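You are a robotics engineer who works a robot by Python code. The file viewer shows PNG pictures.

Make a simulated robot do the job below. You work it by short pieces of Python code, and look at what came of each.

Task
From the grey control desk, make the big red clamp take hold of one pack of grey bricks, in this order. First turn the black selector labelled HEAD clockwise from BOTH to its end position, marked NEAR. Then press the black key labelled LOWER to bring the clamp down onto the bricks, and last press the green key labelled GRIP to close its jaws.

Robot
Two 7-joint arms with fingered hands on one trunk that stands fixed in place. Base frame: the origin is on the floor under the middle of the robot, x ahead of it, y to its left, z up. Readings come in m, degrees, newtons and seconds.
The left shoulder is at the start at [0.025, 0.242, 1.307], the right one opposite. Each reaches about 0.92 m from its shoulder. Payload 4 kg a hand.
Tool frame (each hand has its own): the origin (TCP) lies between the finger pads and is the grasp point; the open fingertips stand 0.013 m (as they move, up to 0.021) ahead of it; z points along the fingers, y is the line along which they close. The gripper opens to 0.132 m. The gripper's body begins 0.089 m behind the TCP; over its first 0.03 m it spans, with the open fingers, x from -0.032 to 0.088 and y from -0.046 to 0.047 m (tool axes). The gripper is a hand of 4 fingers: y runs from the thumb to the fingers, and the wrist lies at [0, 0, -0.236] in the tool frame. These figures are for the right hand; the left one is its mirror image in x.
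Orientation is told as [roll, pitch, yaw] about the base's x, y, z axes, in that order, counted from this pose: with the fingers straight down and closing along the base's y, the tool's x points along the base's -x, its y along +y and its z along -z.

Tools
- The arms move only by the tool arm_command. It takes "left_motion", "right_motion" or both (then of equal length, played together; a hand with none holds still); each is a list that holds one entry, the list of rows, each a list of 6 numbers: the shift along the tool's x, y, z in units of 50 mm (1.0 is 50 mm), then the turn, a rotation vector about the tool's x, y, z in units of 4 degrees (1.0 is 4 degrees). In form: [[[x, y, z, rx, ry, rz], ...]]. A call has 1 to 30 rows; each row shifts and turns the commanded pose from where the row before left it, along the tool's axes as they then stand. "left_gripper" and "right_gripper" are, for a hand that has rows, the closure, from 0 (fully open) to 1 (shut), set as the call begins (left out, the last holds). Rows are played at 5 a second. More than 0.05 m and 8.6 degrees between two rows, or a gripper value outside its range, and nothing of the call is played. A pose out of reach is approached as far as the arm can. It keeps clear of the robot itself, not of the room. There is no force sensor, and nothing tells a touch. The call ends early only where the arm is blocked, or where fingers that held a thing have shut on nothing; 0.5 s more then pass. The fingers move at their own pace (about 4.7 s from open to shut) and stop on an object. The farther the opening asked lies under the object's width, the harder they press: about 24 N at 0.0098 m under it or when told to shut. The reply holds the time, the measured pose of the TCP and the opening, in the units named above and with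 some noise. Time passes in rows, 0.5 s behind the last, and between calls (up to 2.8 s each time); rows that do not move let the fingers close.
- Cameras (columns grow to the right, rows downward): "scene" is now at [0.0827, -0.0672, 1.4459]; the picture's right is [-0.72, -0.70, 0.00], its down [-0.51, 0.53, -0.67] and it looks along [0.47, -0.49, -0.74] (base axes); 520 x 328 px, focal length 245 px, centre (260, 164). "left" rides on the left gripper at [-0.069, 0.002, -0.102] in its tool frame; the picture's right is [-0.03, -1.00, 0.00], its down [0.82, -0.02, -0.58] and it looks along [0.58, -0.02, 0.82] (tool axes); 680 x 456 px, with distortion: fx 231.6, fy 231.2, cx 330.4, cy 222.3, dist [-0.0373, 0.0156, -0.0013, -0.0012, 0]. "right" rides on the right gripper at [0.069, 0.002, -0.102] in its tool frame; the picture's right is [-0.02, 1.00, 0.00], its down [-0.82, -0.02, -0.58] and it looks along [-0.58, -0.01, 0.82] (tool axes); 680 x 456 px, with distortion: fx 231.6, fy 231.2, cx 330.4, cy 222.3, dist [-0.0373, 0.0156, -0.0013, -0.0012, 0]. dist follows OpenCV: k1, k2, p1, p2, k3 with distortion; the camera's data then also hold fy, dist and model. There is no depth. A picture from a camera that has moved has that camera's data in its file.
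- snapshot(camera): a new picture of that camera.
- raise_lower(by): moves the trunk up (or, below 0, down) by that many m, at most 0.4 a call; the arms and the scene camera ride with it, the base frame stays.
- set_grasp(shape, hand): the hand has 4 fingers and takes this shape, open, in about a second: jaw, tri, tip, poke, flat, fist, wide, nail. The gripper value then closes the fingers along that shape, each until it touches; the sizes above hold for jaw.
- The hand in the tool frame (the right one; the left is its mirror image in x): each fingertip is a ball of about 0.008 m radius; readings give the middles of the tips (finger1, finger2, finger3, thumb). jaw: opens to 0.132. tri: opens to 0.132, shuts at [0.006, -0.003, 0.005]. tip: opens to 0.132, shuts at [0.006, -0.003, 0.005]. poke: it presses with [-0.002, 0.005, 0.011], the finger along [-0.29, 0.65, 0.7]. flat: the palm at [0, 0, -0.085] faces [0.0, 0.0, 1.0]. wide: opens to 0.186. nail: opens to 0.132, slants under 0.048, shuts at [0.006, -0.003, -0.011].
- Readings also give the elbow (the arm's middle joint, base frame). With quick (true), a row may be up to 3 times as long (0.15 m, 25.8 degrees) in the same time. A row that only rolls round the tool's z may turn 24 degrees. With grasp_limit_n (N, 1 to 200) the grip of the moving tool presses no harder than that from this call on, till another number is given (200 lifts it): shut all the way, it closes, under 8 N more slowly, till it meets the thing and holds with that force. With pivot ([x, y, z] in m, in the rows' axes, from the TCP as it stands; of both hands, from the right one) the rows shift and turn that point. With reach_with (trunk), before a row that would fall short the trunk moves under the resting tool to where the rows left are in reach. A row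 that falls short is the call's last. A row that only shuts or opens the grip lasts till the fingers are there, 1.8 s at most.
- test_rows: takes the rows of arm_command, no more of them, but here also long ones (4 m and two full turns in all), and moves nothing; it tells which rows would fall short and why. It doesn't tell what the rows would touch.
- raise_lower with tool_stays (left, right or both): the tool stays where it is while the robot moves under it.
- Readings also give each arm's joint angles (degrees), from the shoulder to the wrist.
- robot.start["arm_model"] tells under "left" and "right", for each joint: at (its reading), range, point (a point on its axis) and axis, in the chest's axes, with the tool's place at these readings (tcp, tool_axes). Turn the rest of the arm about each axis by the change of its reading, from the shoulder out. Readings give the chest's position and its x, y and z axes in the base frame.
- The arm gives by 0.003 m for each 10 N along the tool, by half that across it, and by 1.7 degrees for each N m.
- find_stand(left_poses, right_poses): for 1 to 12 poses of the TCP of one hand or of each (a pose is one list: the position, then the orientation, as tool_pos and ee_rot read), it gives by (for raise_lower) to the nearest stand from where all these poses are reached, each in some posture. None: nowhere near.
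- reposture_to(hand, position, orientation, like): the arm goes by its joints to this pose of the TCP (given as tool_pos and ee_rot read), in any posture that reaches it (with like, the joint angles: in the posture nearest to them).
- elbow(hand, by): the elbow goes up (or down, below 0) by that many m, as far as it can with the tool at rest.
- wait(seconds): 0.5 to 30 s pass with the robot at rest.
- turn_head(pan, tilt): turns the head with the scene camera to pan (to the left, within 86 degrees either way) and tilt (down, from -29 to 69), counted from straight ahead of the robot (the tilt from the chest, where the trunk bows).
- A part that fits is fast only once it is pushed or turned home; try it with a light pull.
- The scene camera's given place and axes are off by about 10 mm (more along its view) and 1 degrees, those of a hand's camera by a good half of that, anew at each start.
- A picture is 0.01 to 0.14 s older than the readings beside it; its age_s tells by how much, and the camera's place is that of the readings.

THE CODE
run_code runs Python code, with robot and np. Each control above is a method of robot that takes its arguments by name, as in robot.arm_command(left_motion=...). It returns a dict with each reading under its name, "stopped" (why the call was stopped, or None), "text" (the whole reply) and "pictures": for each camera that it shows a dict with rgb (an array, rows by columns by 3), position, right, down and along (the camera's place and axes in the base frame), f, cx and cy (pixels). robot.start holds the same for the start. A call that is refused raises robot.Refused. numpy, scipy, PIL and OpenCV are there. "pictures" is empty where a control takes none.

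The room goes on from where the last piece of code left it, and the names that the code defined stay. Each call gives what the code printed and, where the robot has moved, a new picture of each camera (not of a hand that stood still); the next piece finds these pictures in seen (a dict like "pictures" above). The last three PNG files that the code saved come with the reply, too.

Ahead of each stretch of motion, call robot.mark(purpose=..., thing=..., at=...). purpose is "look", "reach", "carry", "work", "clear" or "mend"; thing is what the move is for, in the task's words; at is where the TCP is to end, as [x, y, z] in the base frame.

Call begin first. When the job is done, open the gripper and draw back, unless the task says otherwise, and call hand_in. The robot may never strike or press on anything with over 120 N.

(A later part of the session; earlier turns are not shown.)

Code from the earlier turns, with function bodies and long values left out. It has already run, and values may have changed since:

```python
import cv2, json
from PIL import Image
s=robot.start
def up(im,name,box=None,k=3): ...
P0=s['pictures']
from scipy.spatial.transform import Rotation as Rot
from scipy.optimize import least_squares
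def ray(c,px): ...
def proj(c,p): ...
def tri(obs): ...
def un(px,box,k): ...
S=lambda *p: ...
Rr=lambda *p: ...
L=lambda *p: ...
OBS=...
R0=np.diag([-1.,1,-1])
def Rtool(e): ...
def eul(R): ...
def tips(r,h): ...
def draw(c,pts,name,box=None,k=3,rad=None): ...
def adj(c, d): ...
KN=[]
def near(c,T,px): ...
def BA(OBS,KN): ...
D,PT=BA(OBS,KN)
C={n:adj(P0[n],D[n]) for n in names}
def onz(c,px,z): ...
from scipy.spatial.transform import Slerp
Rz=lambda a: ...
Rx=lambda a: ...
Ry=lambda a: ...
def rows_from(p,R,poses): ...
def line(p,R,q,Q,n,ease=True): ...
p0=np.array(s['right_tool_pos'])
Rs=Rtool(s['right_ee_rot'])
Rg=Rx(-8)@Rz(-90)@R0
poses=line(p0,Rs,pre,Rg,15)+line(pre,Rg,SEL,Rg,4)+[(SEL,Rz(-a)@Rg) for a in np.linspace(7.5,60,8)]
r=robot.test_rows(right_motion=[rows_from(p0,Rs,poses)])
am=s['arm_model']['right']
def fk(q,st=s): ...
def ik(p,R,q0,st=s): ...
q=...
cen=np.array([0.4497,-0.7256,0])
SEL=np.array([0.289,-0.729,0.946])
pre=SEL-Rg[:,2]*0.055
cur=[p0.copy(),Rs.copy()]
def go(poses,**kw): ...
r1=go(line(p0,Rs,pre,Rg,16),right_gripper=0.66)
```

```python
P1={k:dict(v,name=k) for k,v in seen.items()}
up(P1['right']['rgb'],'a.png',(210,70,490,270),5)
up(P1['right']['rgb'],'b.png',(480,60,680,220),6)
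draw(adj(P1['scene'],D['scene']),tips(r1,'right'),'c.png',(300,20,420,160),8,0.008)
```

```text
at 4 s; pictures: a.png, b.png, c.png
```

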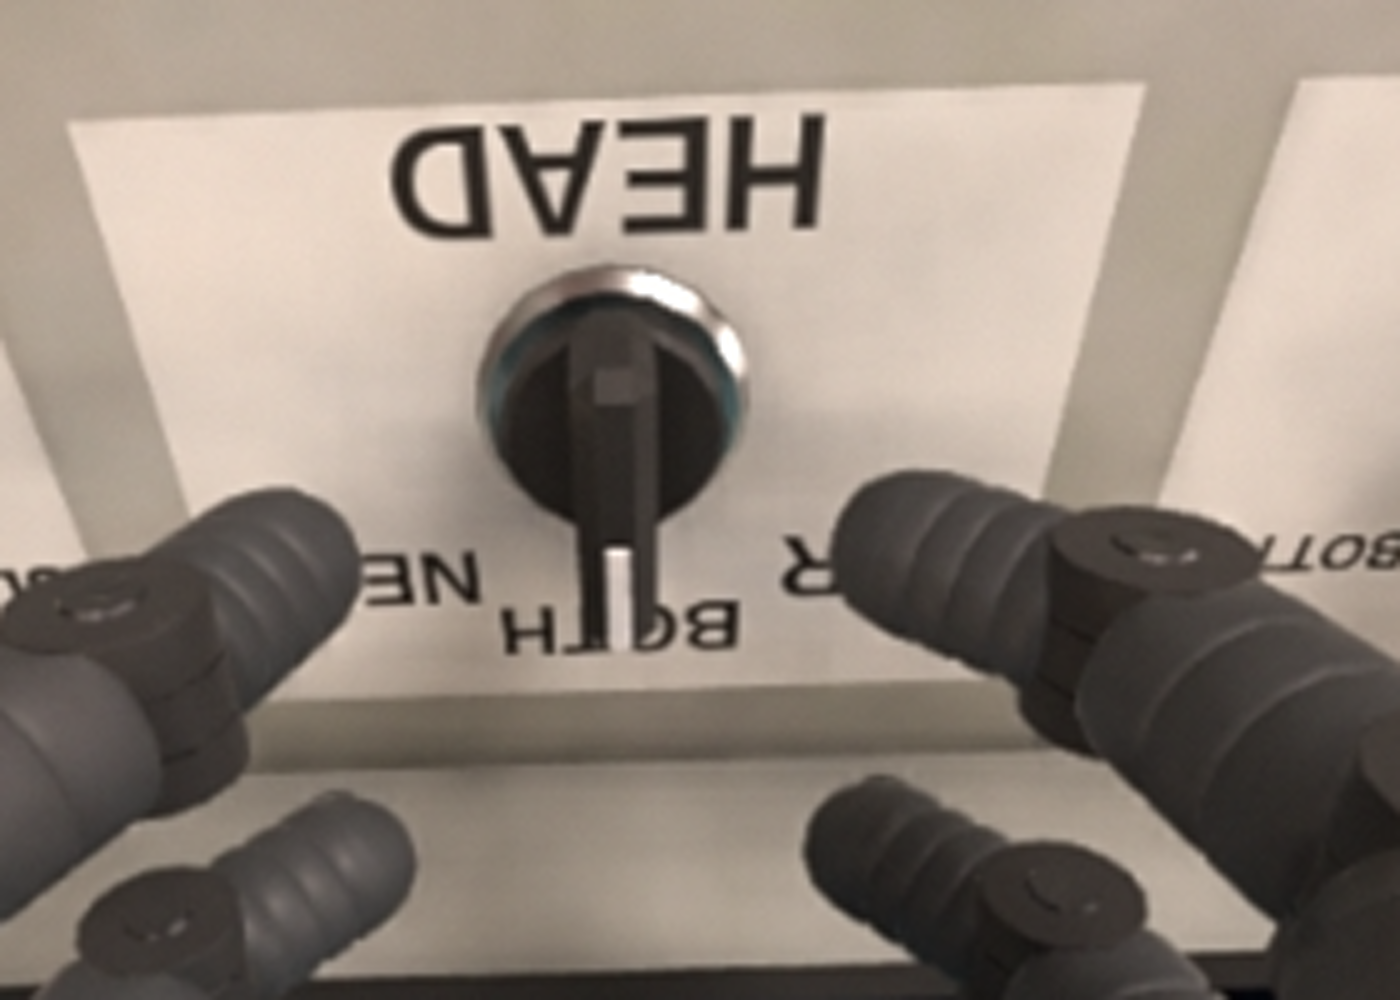

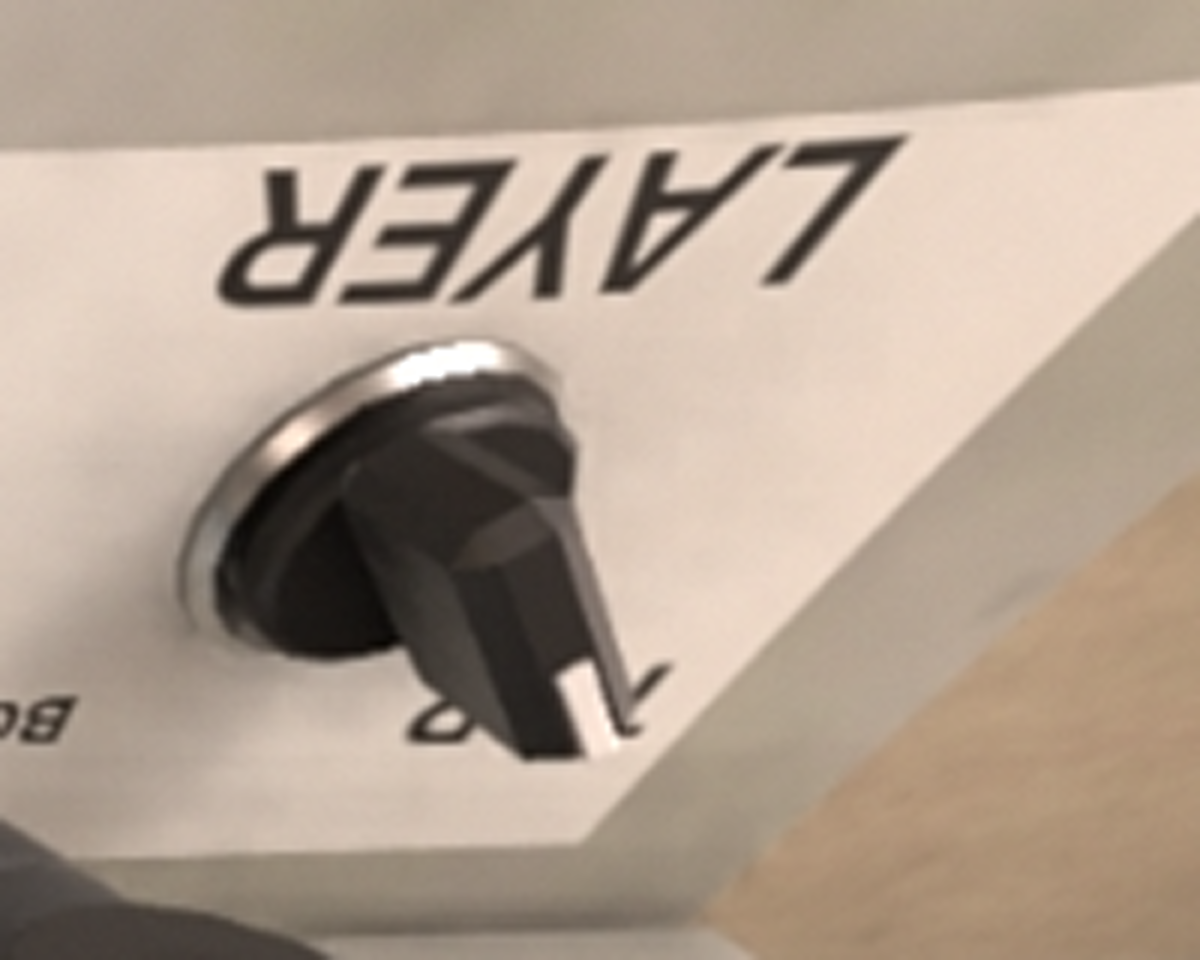

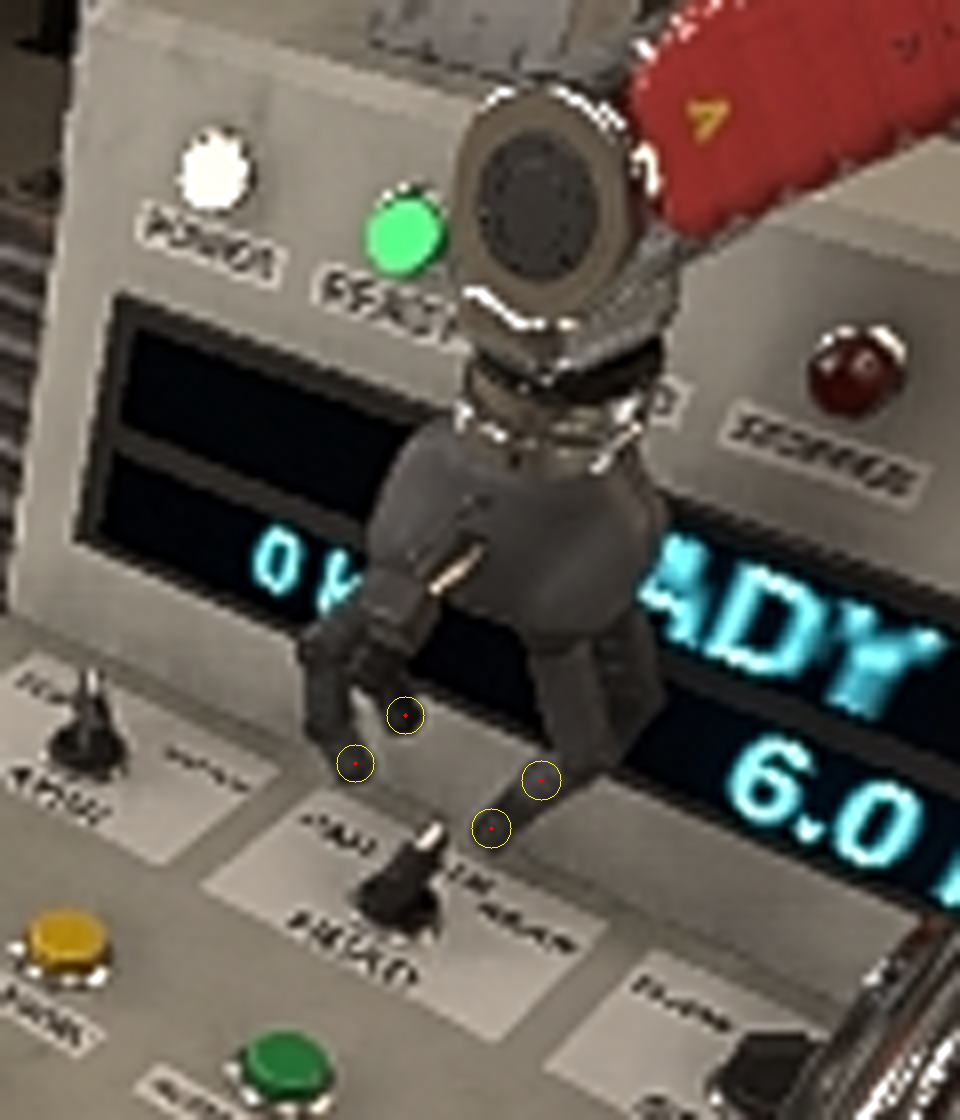

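```python
A1=lambda *p:(P1['right'],un(p,(210,70),5))
B1=lambda *p:(P1['right'],un(p,(480,60),6))
Z0=lambda *p:(P0['right'],un(p,(150,95),12))
S2=lambda *p:(P0['scene'],un(p,(285,90),12))
O2={k:list(v) for k,v in OBS.items()}
O2['hl_bl'].append(A1(1146,82));O2['hl_br'].append(A1(66,122));O2['ll_br'].append(A1(1302,78))
O2['ll_tl']=[B1(582,843),Z0(305,897),S2(238,138)]
O2['l_mark0']=[B1(572,667),Z0(358,495)]
O2['l_mark1']=[B1(608,755),Z0(310,585)]
O2['h_mark']=[A1(620,598),S2(828,412)]
K2=list(KN);t1=tips(r1,'right')
for p in [(283,565),(915,548),(350,858),(872,842)]:
    c,px=A1(*p);K2.append((c,near(c,t1,px),px,1.2))
D,PT=BA(O2,K2)
c=adj(P1['right'],D['right'])
for nm,px,zs in [('ring l',(476,392),[.921]),('ring r',(750,385),[.921]),('ring t',(612,263),[.921]),('tipL',(582,640),[.947]),('tipR',(658,640),[.947]),('mark0',(619,548),[.95]),('mark1',(621,649),[.95]),('reartop',(616,404),[.95]),('rear chamf',(616,369),[.947]),('rear low',(612,315),[.93,.932]),('barL',(571,400),[.947]),('barR',(660,400),[.947])]:
    for z in zs: print(nm,onz(c,A1(*px)[1],z))
```

```text
scene [-0.0043  0.0083 -0.0275] [0.5733 0.5923 0.2508]
right [ 0.0012 -0.0007  0.0069] [-0.6111 -0.3027  0.6087]
left [ 0.0042 -0.0003 -0.0023] [-0.5045  0.3167 -0.1799]
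LOWER [ 0.4815 -0.5111  0.93  ] [0.0011 0.0011 0.0019] [[-0.0, 0.1], [-0.2, 1.4], [-0.1, 0.5]]
GRIP [ 0.3756 -0.5103  0.929 ] [0.0009 0.0008 0.0017] [[-0.0, 0.3], [0.0, -0.1], [0.2, -0.1]]
RELEASE [ 0.3754 -0.6062  0.9292] [0.0008 0.0011 0.002 ] [[-0.0, 0.5], [0.1, -0.1], [0.2, -0.1]]
RAISE [ 0.48   -0.6052  0.9336] [0.0017 0.0017 0.0038] [[0.1, 0.0], [0.0, 0.1]]
AUTO [ 0.2703 -0.6038  0.9308] [0.0011 0.0031 0.003 ] [[-0.1, 0.3], [0.1, 0.0]]
LEFT [ 0.2717 -0.5109  0.9286] [0.0012 0.0026 0.003 ] [[-0.1, 0.2], [0.1, 0.0]]
RESET [ 0.1666 -0.6022  0.9317] [0.0014 0.0032 0.0033] [[0.0, -0.0], [-0.0, -0.0]]
RIGHT [ 0.1659 -0.5082  0.9295] [0.0015 0.0029 0.0033] [[0.1, -0.2], [-0.1, -0.0]]
hl_bl [ 0.36   -0.6842  0.9211] [0.0007 0.0009 0.0017] [[-0.2, -0.6], [-0.0, -0.3], [-0.0, -0.4], [-0.0, -0.0]]
hl_br [ 0.2199 -0.6838  0.9215] [0.0007 0.0008 0.0018] [[-0.1, -0.3], [-0.2, 0.1], [0.0, 0.0]]
hl_tl [ 0.3594 -0.7814  0.9238] [0.001  0.0034 0.0043] [[0.6, -0.2], [0.1, 0.1]]
hl_tr [ 0.2189 -0.7806  0.9224] [0.0013 0.0042 0.0034] [[-0.0, 0.0], [0.0, 0.0]]
ll_bl [ 0.5215 -0.686   0.9179] [0.0025 0.003  0.0048] [[0.0, 0.0], [0.0, 0.0]]
ll_br [ 0.3805 -0.6844  0.9206] [0.0009 0.0009 0.0019] [[-0.4, 0.1], [-0.3, 0.0], [-0.0, -0.1]]
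ll_tr [ 0.3799 -0.7823  0.9231] [0.0011 0.0035 0.0044] [[0.1, -0.0], [0.0, 0.0]]
corner [ 0.5547 -0.4445  0.9187] [0.0023 0.0014 0.0034] [[-0.4, -0.2], [-0.1, -0.2]]
ll_tl [ 0.5199 -0.7848  0.9211] [0.0017 0.0019 0.0017] [[-0.0, 0.1], [0.3, 0.0], [0.3, -0.0]]
l_mark0 [ 0.4528 -0.7294  0.9555] [0.0013 0.0012 0.0014] [[0.0, 0.1], [0.2, -0.1]]
l_mark1 [ 0.4636 -0.7405  0.957 ] [0.0013 0.0013 0.0014] [[0.0, -0.2], [-0.3, 0.1]]
h_mark [ 0.29   -0.7369  0.9574] [0.0005 0.003  0.0041] [[0.0, -0.0], [0.0, -0.0]]
[('right', [0.1, 0.2]), ('right', [-1.0, -2.6]), ('right', [-0.9, -0.3]), ('right', [1.3, -3.9]), ('left', [-1.5, -0.0]), ('left', [0.4, -0.3]), ('left', [-0.2, 1.1]), ('left', [1.2, -1.6]), ('scene', [0.2, -0.0]), ('scene', [-0.2, 0.5]), ('scene', [0.3, -0.2]), ('scene', [-0.0, -0.4]), ('scene', [0.2, -0.2]), ('right', [1.3, 0.7]), ('right', [0.3, 0.7]), ('right', [-2.0, -1.4]), ('right', [0.3, 0.7])]
ring l [ 0.269  -0.7238  0.921 ]
ring r [ 0.3108 -0.7243  0.921 ]
ring t [ 0.2904 -0.7051  0.921 ]
tipL [ 0.284  -0.7521  0.947 ]
tipR [ 0.2956 -0.7525  0.947 ]
mark0 [ 0.2901 -0.7337  0.95  ]
mark1 [ 0.2899 -0.7517  0.95  ]
reartop [ 0.2903 -0.712   0.95  ]
rear chamf [ 0.2904 -0.7087  0.947 ]
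rear low [ 0.2901 -0.7089  0.93  ]
rear low [ 0.2901 -0.708   0.932 ]
barL [ 0.2845 -0.7127  0.947 ]
barR [ 0.296  -0.7132  0.947 ]
at 4 s; pictures: none, as the robot has not moved
```

```python
SEL=np.array([0.290,-0.7263,0.950])
off=np.array([0.0007,0.0008,-0.0012])
robot.mark(purpose="reach",thing="black selector labelled HEAD",at=SEL.tolist())
r2=go(line(cur[0],cur[1],SEL+off,Rg,5),right_gripper=0.79)
up(r2['pictures']['right']['rgb'],'a.png',(210,110,490,310),5)
```

```text
stopped None | aim [ 0.2907 -0.7255  0.9488] [ -0.  -8. -90.]
clock 5.9
right_tool_pos [0.2896, -0.7265, 0.9505]
right_ee_rot [0.1, -8.0, -89.9]
right_finger_gap 0.0269
right_fingertips [[0.018, 0.0209, 0.0047], [-0.0182, 0.0208, 0.005], [-0.0179, -0.0208, 0.0054], [0.0183, -0.0226, 0.005]]
right_joint angles [-7.8, 108.7, -38.2, 87.0, -72.1, 44.7, 167.8]
right_elbow [0.0617, -0.5838, 1.399]
chest position [0.0051, -0.0002, 1.3056]
Traceback (most recent call last):
  File "code11", line 6, in <module>
    up(r2['pictures']['right']['rgb'],'a.png',(210,110,490,310),5)
       ~~~~~~~~~~~~~~^^^^^^^^^
KeyError: 'right'
at 6 s; pictures: scene, right
```

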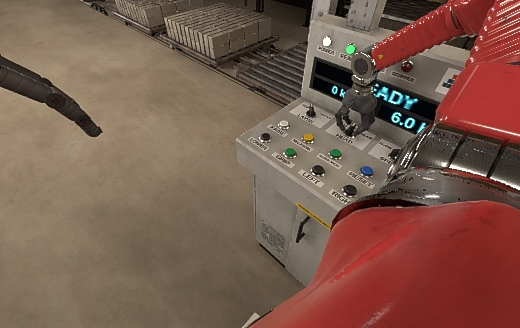

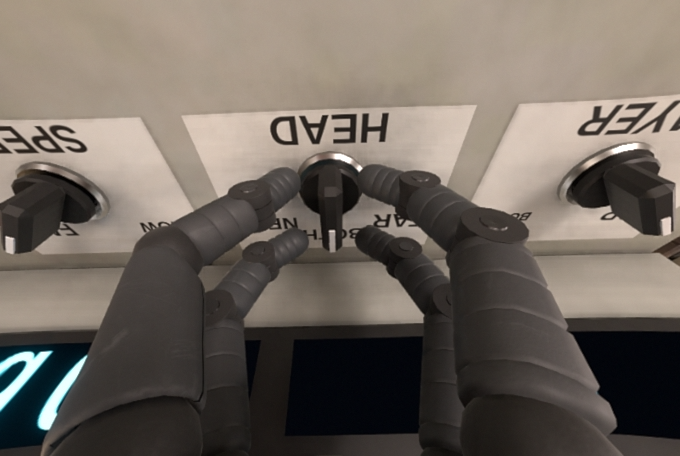

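```python
P2={k:dict(v,name=k) for k,v in seen.items()}
c=adj(P2['right'],D['right'])
p=np.array(r2['right_tool_pos']);R=Rtool(r2['right_ee_rot'])
cont=[p+R@np.array([x,y,0.005]) for x in(-.018,.018) for y in(-.0055,.0055)]
print(cont)
draw(c,cont+list(tips(r2,'right')),'a.png',(260,135,410,275),8)
AX=np.array([0.290,-0.7252,0])+off*[1,1,0]
def turnposes(angs,p=cur[0].copy(),R=cur[1].copy()): return [(AX+Rz(-a)@(p-AX),Rz(-a)@R) for a in angs]
print(robot.test_rows(right_motion=[rows_from(cur[0],cur[1],turnposes(np.linspace(5,60,12)))])['text'])
```

```text
[array([ 0.2841, -0.745 ,  0.948 ]), array([ 0.2951, -0.745 ,  0.9481]), array([ 0.2841, -0.7094,  0.943 ]), array([ 0.2951, -0.7094,  0.9431])]
every row is in reach
right fingertips at the last pose, as now bent (base frame): [[0.314, -0.735, 0.943], [0.283, -0.753, 0.948], [0.262, -0.717, 0.948], [0.292, -0.698, 0.943]]
at 6 s; pictures: scene, a.png
```

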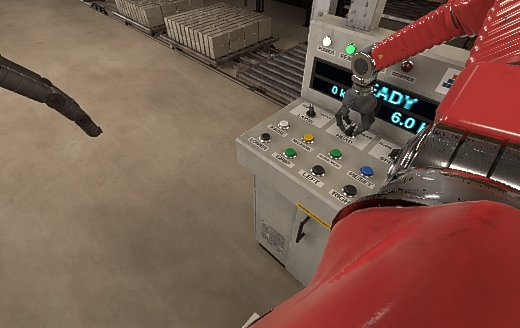

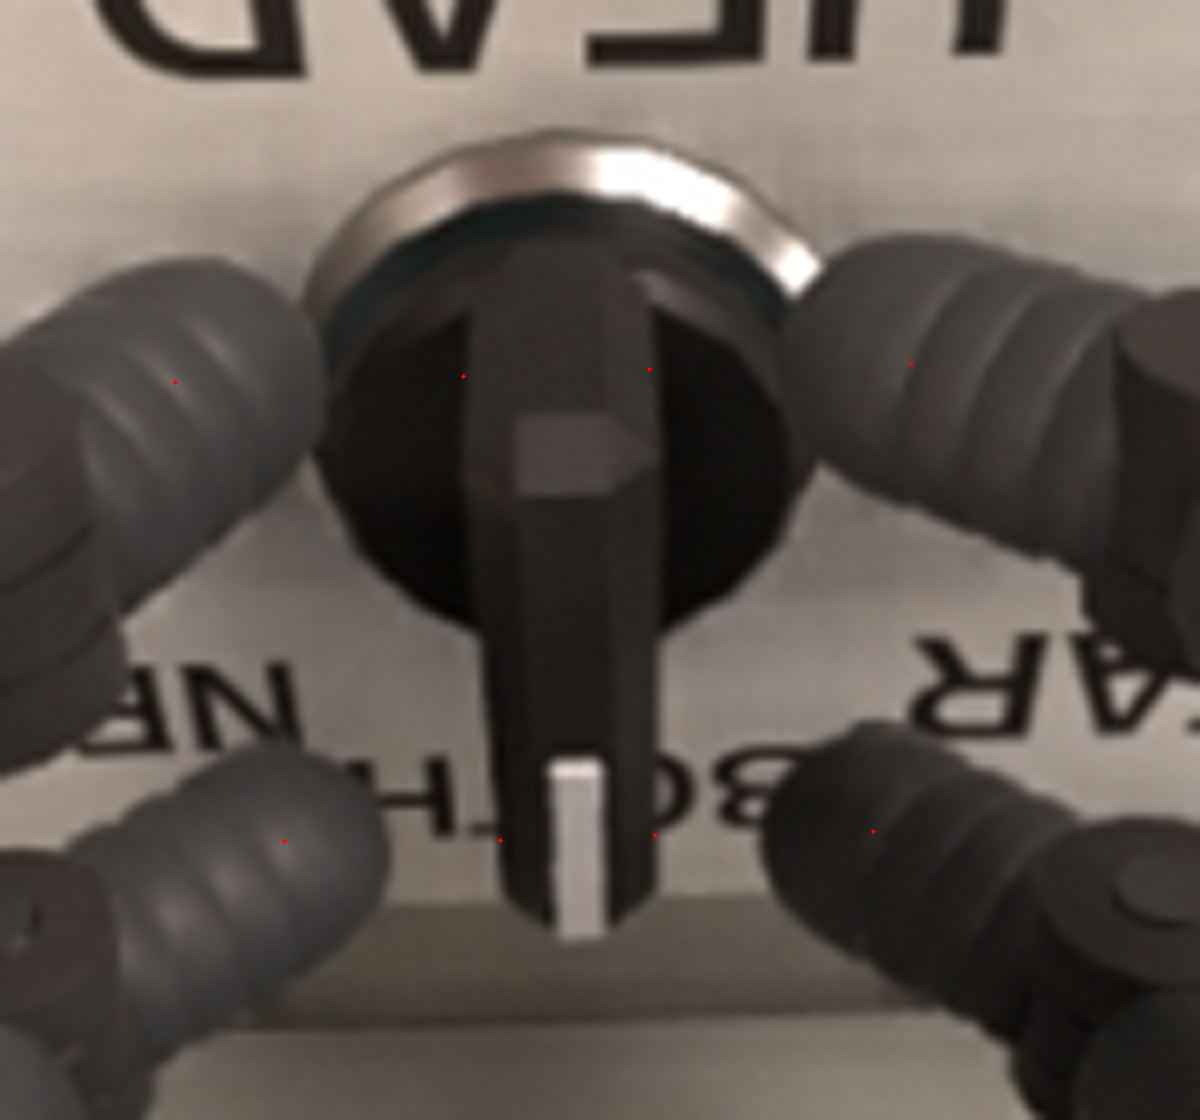

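```python
r3=go([(cur[0],cur[1])],right_gripper=1.0,grasp_limit_n=18)
if 0.006<r3['right_finger_gap']<0.016:
    robot.mark(purpose="work",thing="black selector labelled HEAD",at=SEL.tolist())
    r4=go(turnposes([3,8,14,20,26,32,38,43,46]))
```

```text
stopped None | aim [ 0.2907 -0.7255  0.9488] [ -0.  -8. -90.]
clock 8.1
right_tool_pos [0.2898, -0.7263, 0.95]
right_ee_rot [0.1, -8.0, -89.9]
right_finger_gap 0.008
right_fingertips [[0.018, 0.0111, 0.0048], [-0.0176, 0.0112, 0.0047], [-0.0181, -0.0107, 0.0051], [0.0185, -0.0096, 0.0039]]
right_joint angles [-7.8, 108.7, -38.2, 87.1, -72.1, 44.6, 167.9]
right_elbow [0.0617, -0.5838, 1.399]
chest position [0.0053, -0.0005, 1.3056]
stopped None | aim [ 0.2899 -0.7252  0.9488] [   0.   -8. -136.]
clock 10.2
right_tool_pos [0.2892, -0.726, 0.9501]
right_ee_rot [-0.2, -7.9, -135.7]
right_finger_gap 0.0079
right_fingertips [[0.018, 0.0101, 0.005], [-0.0176, 0.0112, 0.0047], [-0.0181, -0.0107, 0.0051], [0.0176, -0.0107, 0.0042]]
right_joint angles [-48.7, 132.8, -37.0, 81.3, -5.9, 33.6, 173.6]
right_elbow [0.2116, -0.5141, 1.4339]
chest position [0.0054, -0.0004, 1.3059]
at 10 s; pictures: scene, right
```

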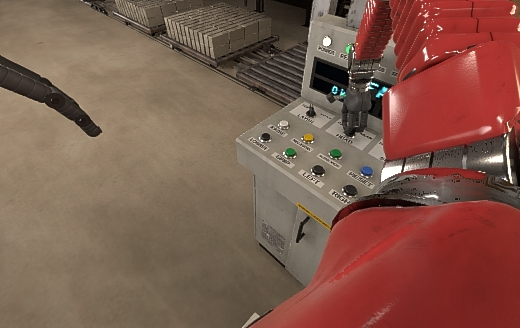

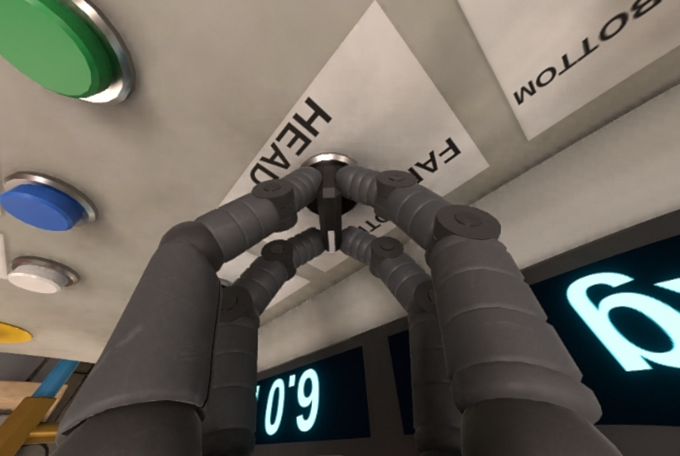

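```python
P4={k:dict(v,name=k) for k,v in seen.items()}
def ortho(c,z,x0,x1,y0,y1,res=0.00025):
    xs=np.arange(x1,x0,-res);ys=np.arange(y0,y1,res)
    X,Y=np.meshgrid(xs,ys);P=np.stack([X,Y,np.full_like(X,z)],-1).reshape(-1,3)-c['position']
    Q=P@np.array([c['right'],c['down'],c['along']]).T
    a=Q[:,0]/Q[:,2];b=Q[:,1]/Q[:,2];k1,k2,p1,p2,k3=c.get('dist',np.zeros(5));rr=a*a+b*b
    g=1+k1*rr+k2*rr*rr
    u=(a*g+2*p1*a*b+p2*(rr+2*a*a))*c['f']+c['cx'];v=(b*g+p1*(rr+2*b*b)+2*p2*a*b)*c.get('fy',c['f'])+c['cy']
    return cv2.remap(np.array(c['rgb'],np.uint8),u.reshape(X.shape).astype('f4'),v.reshape(X.shape).astype('f4'),cv2.INTER_CUBIC)
ims=[ortho(adj(P['right'],D['right']),0.921,0.2,0.53,-0.79,-0.68) for P in (P0,P1,P2)]
Image.fromarray(np.vstack(ims)).save('a.png')
up(P4['right']['rgb'],'b.png',(260,135,410,275),8)
```

```text
at 10 s; pictures: a.png, b.png
```

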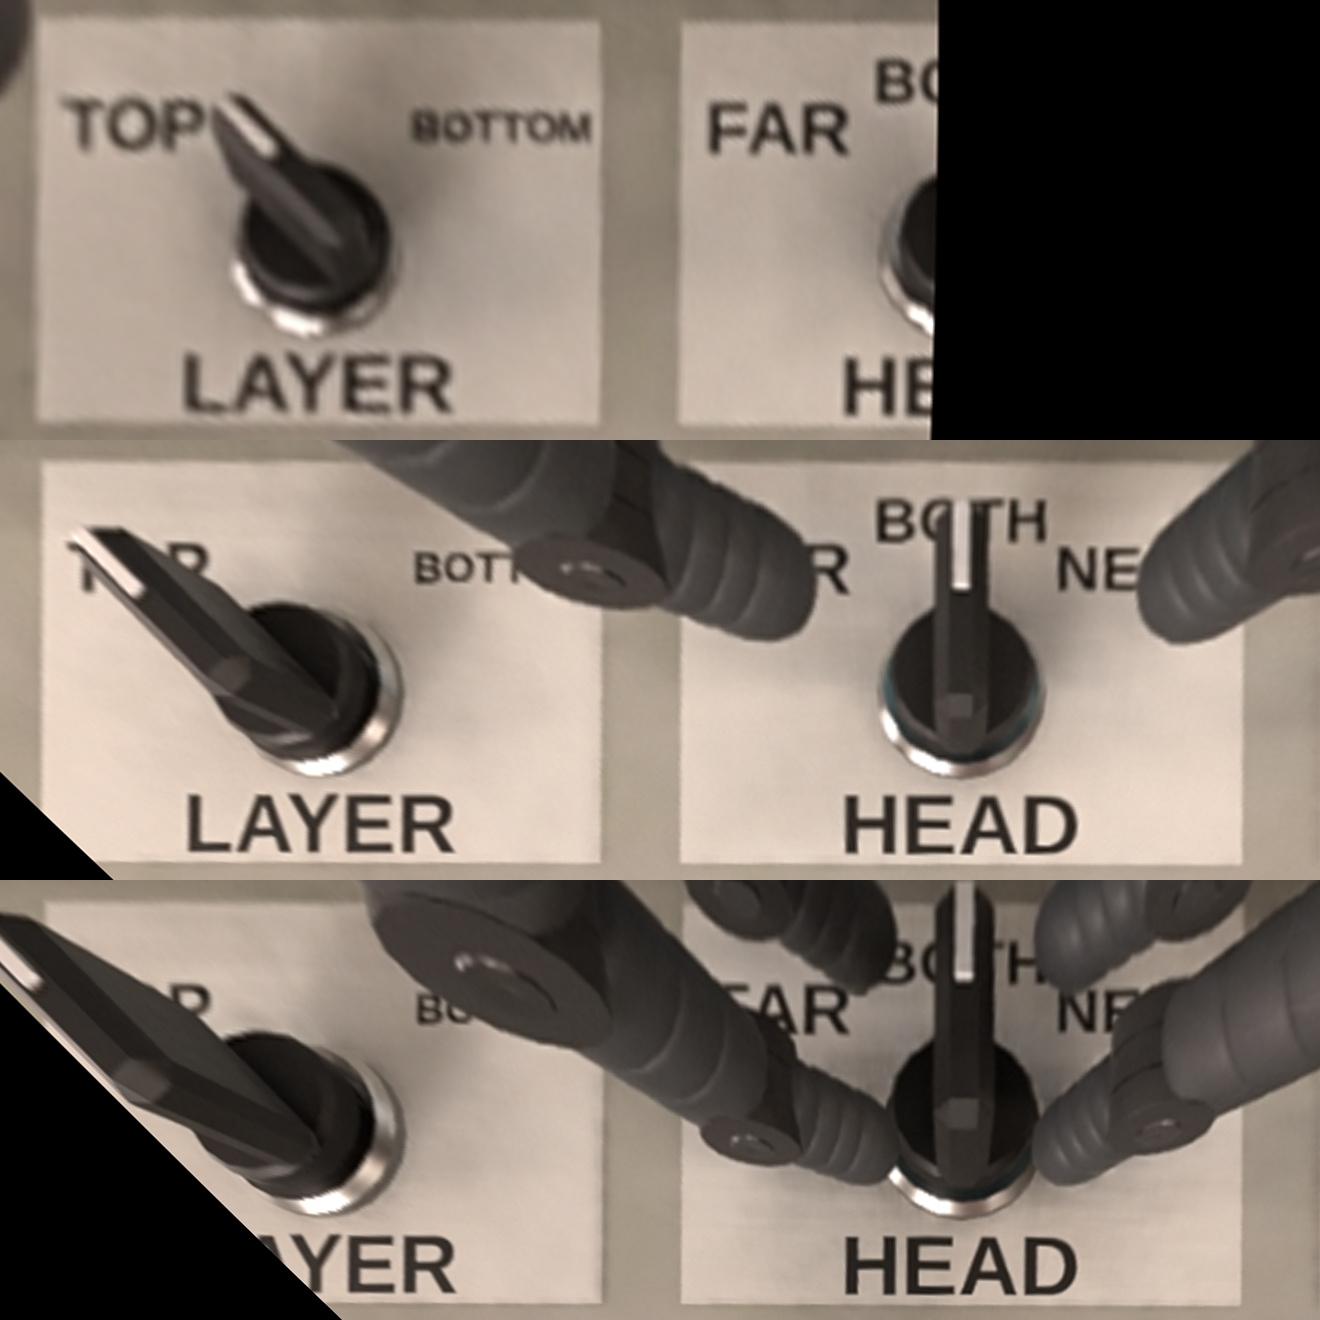

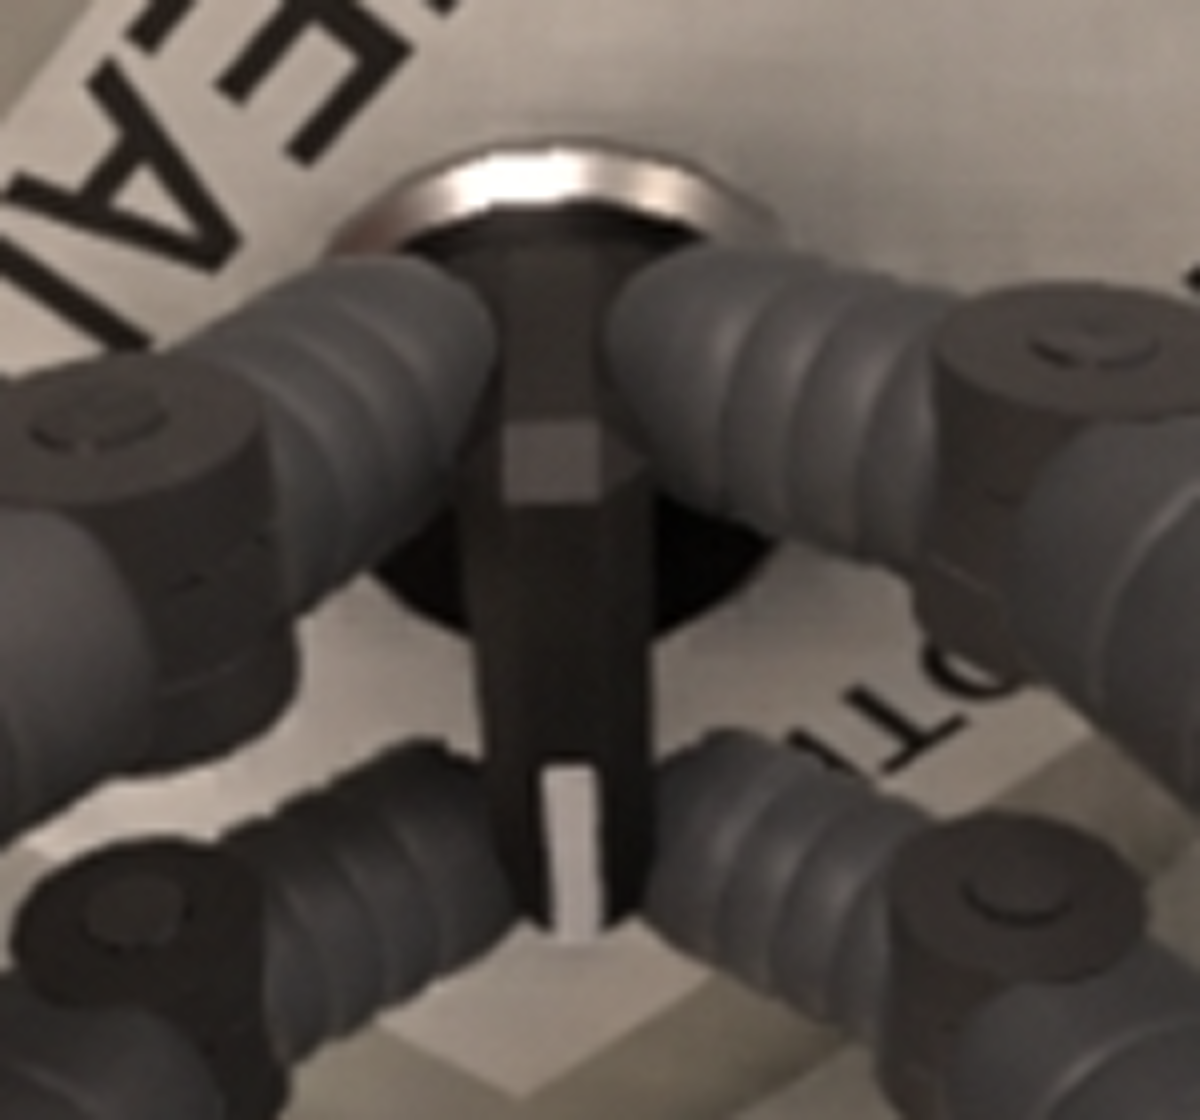

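```python
LOW=np.array([0.4808,-0.5105,0.930]);GRP=np.array([0.3756,-0.5103,0.930])
def bez(ctrl,R,Q,n,rot0=0.0,rot1=1.0):
    ctrl=np.array(ctrl);ts=np.linspace(0,1,400)
    from math import comb
    m=len(ctrl)-1
    pts=sum(comb(m,i)*((1-ts)**(m-i)*ts**i)[:,None]*ctrl[i] for i in range(m+1))
    sL=np.r_[0,np.cumsum(np.linalg.norm(np.diff(pts,axis=0),axis=1))];sL/=sL[-1]
    sl=Slerp([0,1],Rot.from_matrix([R,Q]));out=[]
    for i in range(1,n+1):
        t=i/n;u=min(1,0.4*t+0.6*(3*t*t-2*t**3))
        p=np.array([np.interp(u,sL,pts[:,k]) for k in range(3)])
        w=np.clip((t-rot0)/(rot1-rot0),0,1);w=min(1,0.6*w+0.4*(3*w*w-2*w**3))
        out.append((p,sl(w).as_matrix()))
    return out
hov=LOW+[0,0,0.055]
for yaw in(-90,-70,-50):
    Rp=Rz(yaw)@R0
    ps=bez([cur[0],cur[0]-cur[1][:,2]*0.09,cur[0]+[0.02,0.03,0.075],hov+[-0.02,-0.02,0.04],hov],cur[1],Rp,14,rot0=0.2)
    q=np.array(r4['right_joint angles'])
    for p,R in ps: q,e=ik(p,R,q)
    print(yaw,np.round(q),e,fk(q)[2][3],np.abs(np.array(rows_from(*cur,ps))).max(0))
print(np.array([np.r_[p,eul(R)] for p,R in ps]))
```

```text
-90 [-51. 147.  -9.  87. -21.  37. 164.] 0.00045513506317657287 [ 0.2725 -0.4409  1.4647] [0.6117 0.2322 0.4125 0.0859 0.2023 1.2283]
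-70 [-50. 146.  -9.  87. -22.  37. 145.] 0.0005870741185211939 [ 0.2713 -0.4427  1.4642] [0.6027 0.3301 0.4125 0.1232 0.1898 1.7622]
-50 [-50. 145.  -7.  87. -25.  38. 127.] 0.0007617852866123782 [ 0.2671 -0.4494  1.4623] [0.589  0.4102 0.4125 0.1606 0.1722 2.2961]
[[   0.2913   -0.7238    0.9611    0.       -8.     -136.    ]
 [   0.2941   -0.7205    0.9784    0.       -8.     -136.    ]
 [   0.3007   -0.7124    0.9977   -0.0666   -7.928  -135.0385]
 [   0.3142   -0.6962    1.0119   -0.4368   -7.478  -129.3241]
 [   0.3321   -0.6752    1.0184   -0.8261   -6.8791 -122.3201]
 [   0.3517   -0.6526    1.0204   -1.1769   -6.1426 -114.3277]
 [   0.3722   -0.6294    1.0201   -1.4372   -5.2946 -105.6451]
 [   0.3928   -0.6063    1.0183   -1.5686   -4.3752  -96.5667]
 [   0.4128   -0.5841    1.0153   -1.5518   -3.4346  -87.3833]
 [   0.4316   -0.5633    1.0113   -1.3895   -2.5263  -78.3831]
 [   0.4487   -0.5448    1.0063   -1.1062   -1.6986  -69.8543]
 [   0.4631   -0.5291    1.0003   -0.744    -0.9889  -62.0861]
 [   0.4742   -0.5173    0.9931   -0.3562   -0.4198  -55.3702]
 [   0.4808   -0.5105    0.985     0.        0.      -50.    ]]
at 10 s; pictures: none, as the robot has not moved
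```

```python
Rp=Rz(-85)@R0
ps=bez([cur[0],cur[0]-cur[1][:,2]*0.09,cur[0]+[0.02,0.03,0.075],hov+[-0.02,-0.02,0.04],hov],cur[1],Rp,14,rot0=0.2)
t=robot.test_rows(right_motion=[rows_from(*cur,ps)])['text'];print(t)
assert 'every row is in reach' in t
robot.mark(purpose="clear",thing="black selector labelled HEAD",at=cur[0].tolist())
r5=go([(cur[0],cur[1])],right_gripper=0.78)
assert r5['right_finger_gap']>0.02
robot.mark(purpose="reach",thing="black key labelled LOWER",at=hov.tolist())
r6=go(ps)
r7=robot.set_grasp(shape='poke',hand='right');print(r7['text'])
```

```text
every row is in reach
right fingertips at the last pose, as now bent (base frame): [[0.488, -0.492, 0.981], [0.492, -0.528, 0.981], [0.471, -0.53, 0.981], [0.467, -0.494, 0.982]]
stopped None | aim [ 0.2899 -0.7252  0.9488] [   0.   -8. -136.]
clock 12.4
right_tool_pos [0.2888, -0.7258, 0.9505]
right_ee_rot [-0.3, -8.0, -136.0]
right_finger_gap 0.0292
right_fingertips [[0.0179, 0.0223, 0.0055], [-0.0178, 0.0219, 0.0057], [-0.0182, -0.0222, 0.0048], [0.0184, -0.0232, 0.0047]]
right_joint angles [-48.7, 133.0, -37.2, 81.4, -5.3, 33.6, 173.6]
right_elbow [0.2141, -0.5123, 1.4369]
chest position [0.0052, -0.0002, 1.3059]
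stopped None | aim [ 0.4808 -0.5105  0.985 ] [  0.   0. -85.]
clock 15.7
right_tool_pos [0.4786, -0.5096, 0.9862]
right_ee_rot [-0.3, -0.2, -85.1]
right_finger_gap 0.0292
right_fingertips [[0.0179, 0.0223, 0.0055], [-0.0178, 0.0219, 0.0057], [-0.0182, -0.0222, 0.0048], [0.0184, -0.0232, 0.0047]]
right_joint angles [-49.9, 146.9, -9.7, 87.7, -20.7, 36.8, 159.6]
right_elbow [0.2731, -0.4402, 1.4684]
chest position [0.0055, 0.0001, 1.306]
clock: 17.3
left_tool_pos: [0.399, -0.0025, 1.2723]
left_ee_rot: [0.0, 0.1, -0.1]
left_finger_gap: 0.1318
left_shape: jaw
left_fingertips: [[-0.0179, 0.0747, 0.0051], [0.0184, 0.0735, 0.0047], [0.018, -0.0744, 0.0052], [-0.0174, -0.074, 0.0053]]
left_joint angles: [109.4, 15.8, -77.8, 98.5, -69.4, 103.7, -3.0]
left_elbow: [0.3501, 0.3123, 1.423]
right_tool_pos: [0.4783, -0.5101, 0.9863]
right_ee_rot: [-0.1, -0.2, -85.2]
right_finger_gap: 0.0001
right_shape: poke
right_fingertips: [[0.0174, 0.0126, -0.0303], [-0.0178, 0.0097, -0.0302], [-0.018, -0.0109, -0.0304], [0.0019, -0.0014, 0.0036]]
right_joint angles: [-49.8, 146.8, -9.7, 87.8, -20.7, 36.7, 159.6]
right_elbow: [0.2705, -0.4349, 1.4689]
trunk travel left (down, up): [-0.533, 0.222]
chest position: [0.0054, -0.0002, 1.306]
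chest axes: [[0.9998, 0.0001, -0.0191], [-0.0001, 1.0, 0.0001], [0.0191, -0.0001, 0.9998]]
head pan, tilt: [-45.9, 47.5]
at 17 s; pictures: scene, right
```

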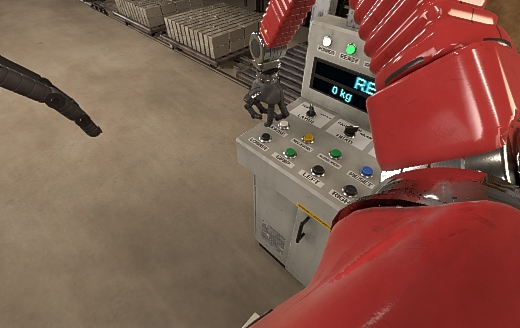

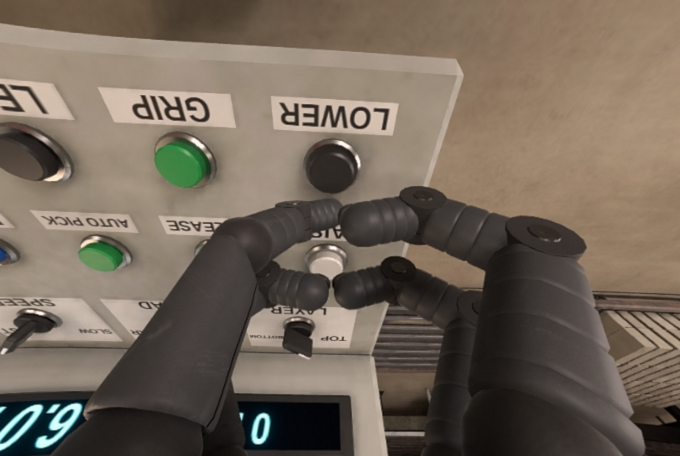

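```python
P7={k:dict(v,name=k) for k,v in seen.items()}
cs=adj(P7['scene'],D['scene'])
draw(cs,[np.array([0.29,-0.7252,0.956])+Rz(-a)@np.array([0,-0.0125,0]) for a in(0,45)],'a.png',(295,95,385,155),14)
up(P7['right']['rgb'],'b.png',(130,80,410,220),5)
up(P0['right']['rgb'],'c.png',(280,20,380,180),8)
```

```text
at 17 s; pictures: a.png, b.png, c.png
```

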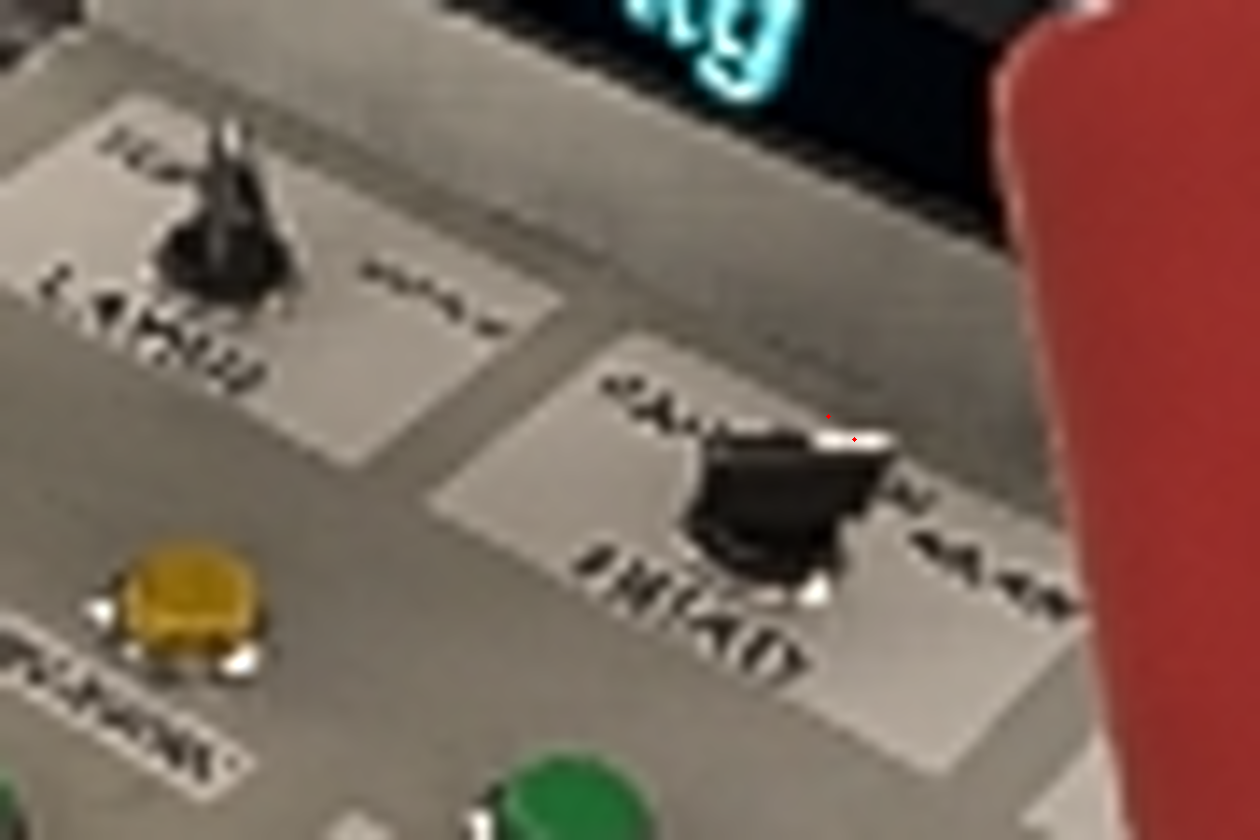

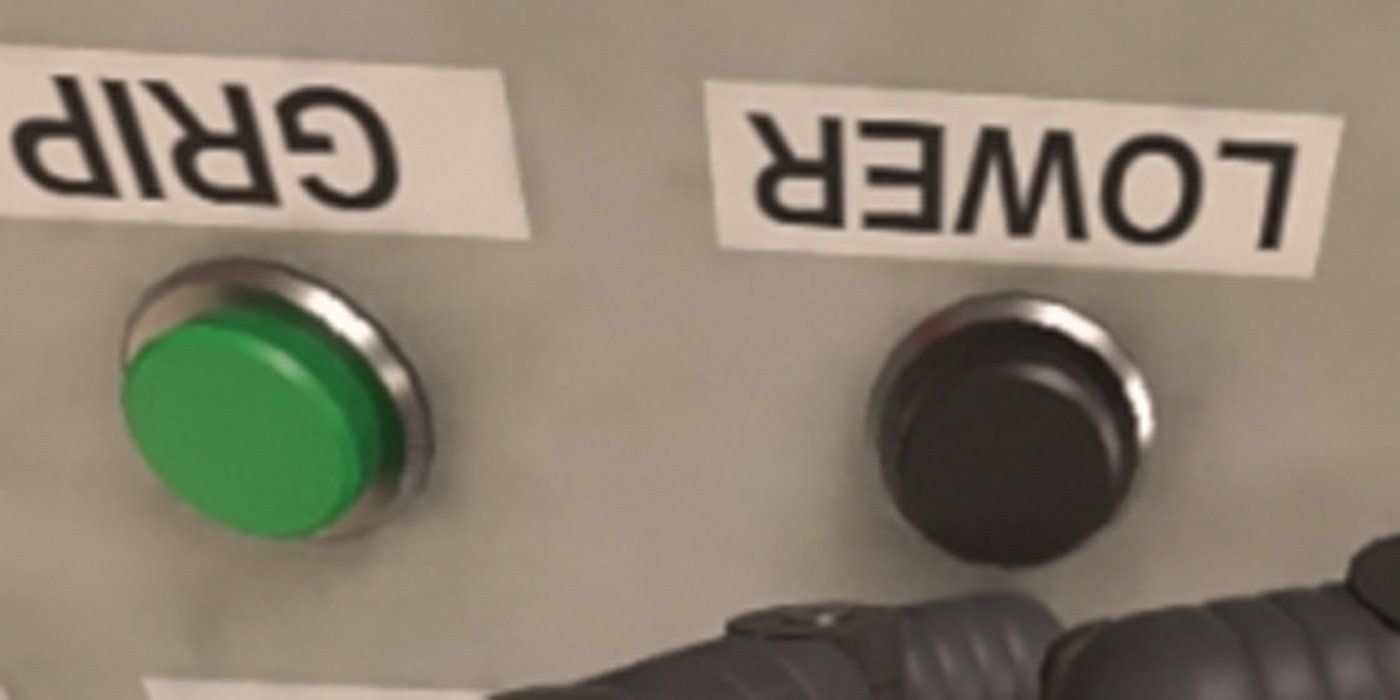

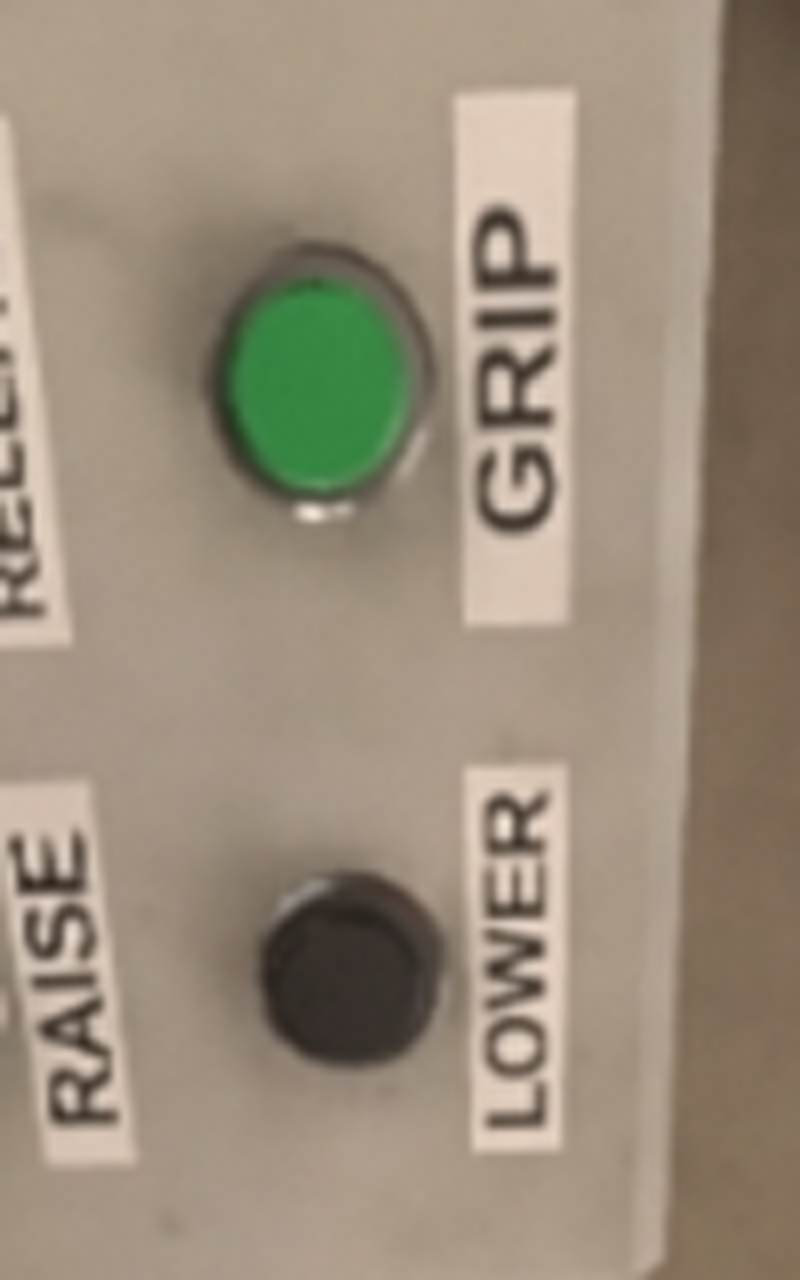

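```python
c7=adj(P7['right'],D['right']);c0=adj(P0['right'],D['right'])
a=lambda *p:(c7,un(p,(130,80),5));b=lambda *p:(c0,un(p,(280,20),8))
for nm,o in {'grip top':[a(238,432),b(316,392)],'lower top':[a(1005,467),b(348,990)],'lab1':[a(704,80),b(569,764)],'lab2':[a(720,247),b(464,766)],'lab3':[a(1343,117),b(563,1150)],'lab4':[a(501,70),b(570,624)],'lab5':[a(531,240),b(463,626)]}.items():
    print(nm,tri(o))
for px in[(868,420),(1156,420),(1014,290)]: print(onz(*a(*px),0.921))
for px in[(893,467),(1118,467),(1005,567),(1005,366)]: print(onz(*a(*px),0.934))
print(tips(r7,'right'))
```

```text
grip top (array([ 0.3764, -0.5098,  0.9341]), [array([0.7, 0.8]), array([ 0.4, -0.3])])
lower top (array([ 0.4804, -0.5105,  0.9336]), [array([0.7, 0.6]), array([ 0.2, -0.4])])
lab1 (array([ 0.4412, -0.4653,  0.9239]), [array([-0.3, -0.6]), array([-0.2,  0.1])])
lab2 (array([ 0.441 , -0.4857,  0.9219]), [array([0., 0.]), array([ 0., -0.])])
lab3 (array([ 0.5188, -0.4656,  0.9285]), [array([0.7, 0.6]), array([ 0.2, -0.3])])
lab4 (array([ 0.4164, -0.4653,  0.923 ]), [array([-0.4, -0.7]), array([-0.2,  0.1])])
lab5 (array([ 0.4161, -0.4855,  0.9222]), [array([-0.2, -0.3]), array([-0.1,  0.1])])
[ 0.46   -0.5092  0.921 ]
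[ 0.5016 -0.5073  0.921 ]
[ 0.4801 -0.4898  0.921 ]
[ 0.4646 -0.5106  0.934 ]
[ 0.4952 -0.5091  0.934 ]
[ 0.4806 -0.5253  0.934 ]
[ 0.4792 -0.4958  0.934 ]
[[ 0.4894 -0.4916  1.0165]
 [ 0.4895 -0.5269  1.0165]
 [ 0.469  -0.5288  1.0168]
 [ 0.4767 -0.5083  0.9827]]
at 17 s; pictures: none, as the robot has not moved
```

```python
robot.mark(purpose="look",thing="big red clamp",at=cur[0].tolist())
r8=robot.turn_head(pan=-42,tilt=20);print(r8['clock'],r8['head pan, tilt'])
up(robot.snapshot(camera='scene')['pictures']['scene']['rgb'],'a.png',None,3)
```

```text
18.6 [-42.0, 19.9]
at 19 s; pictures: scene, a.png
```

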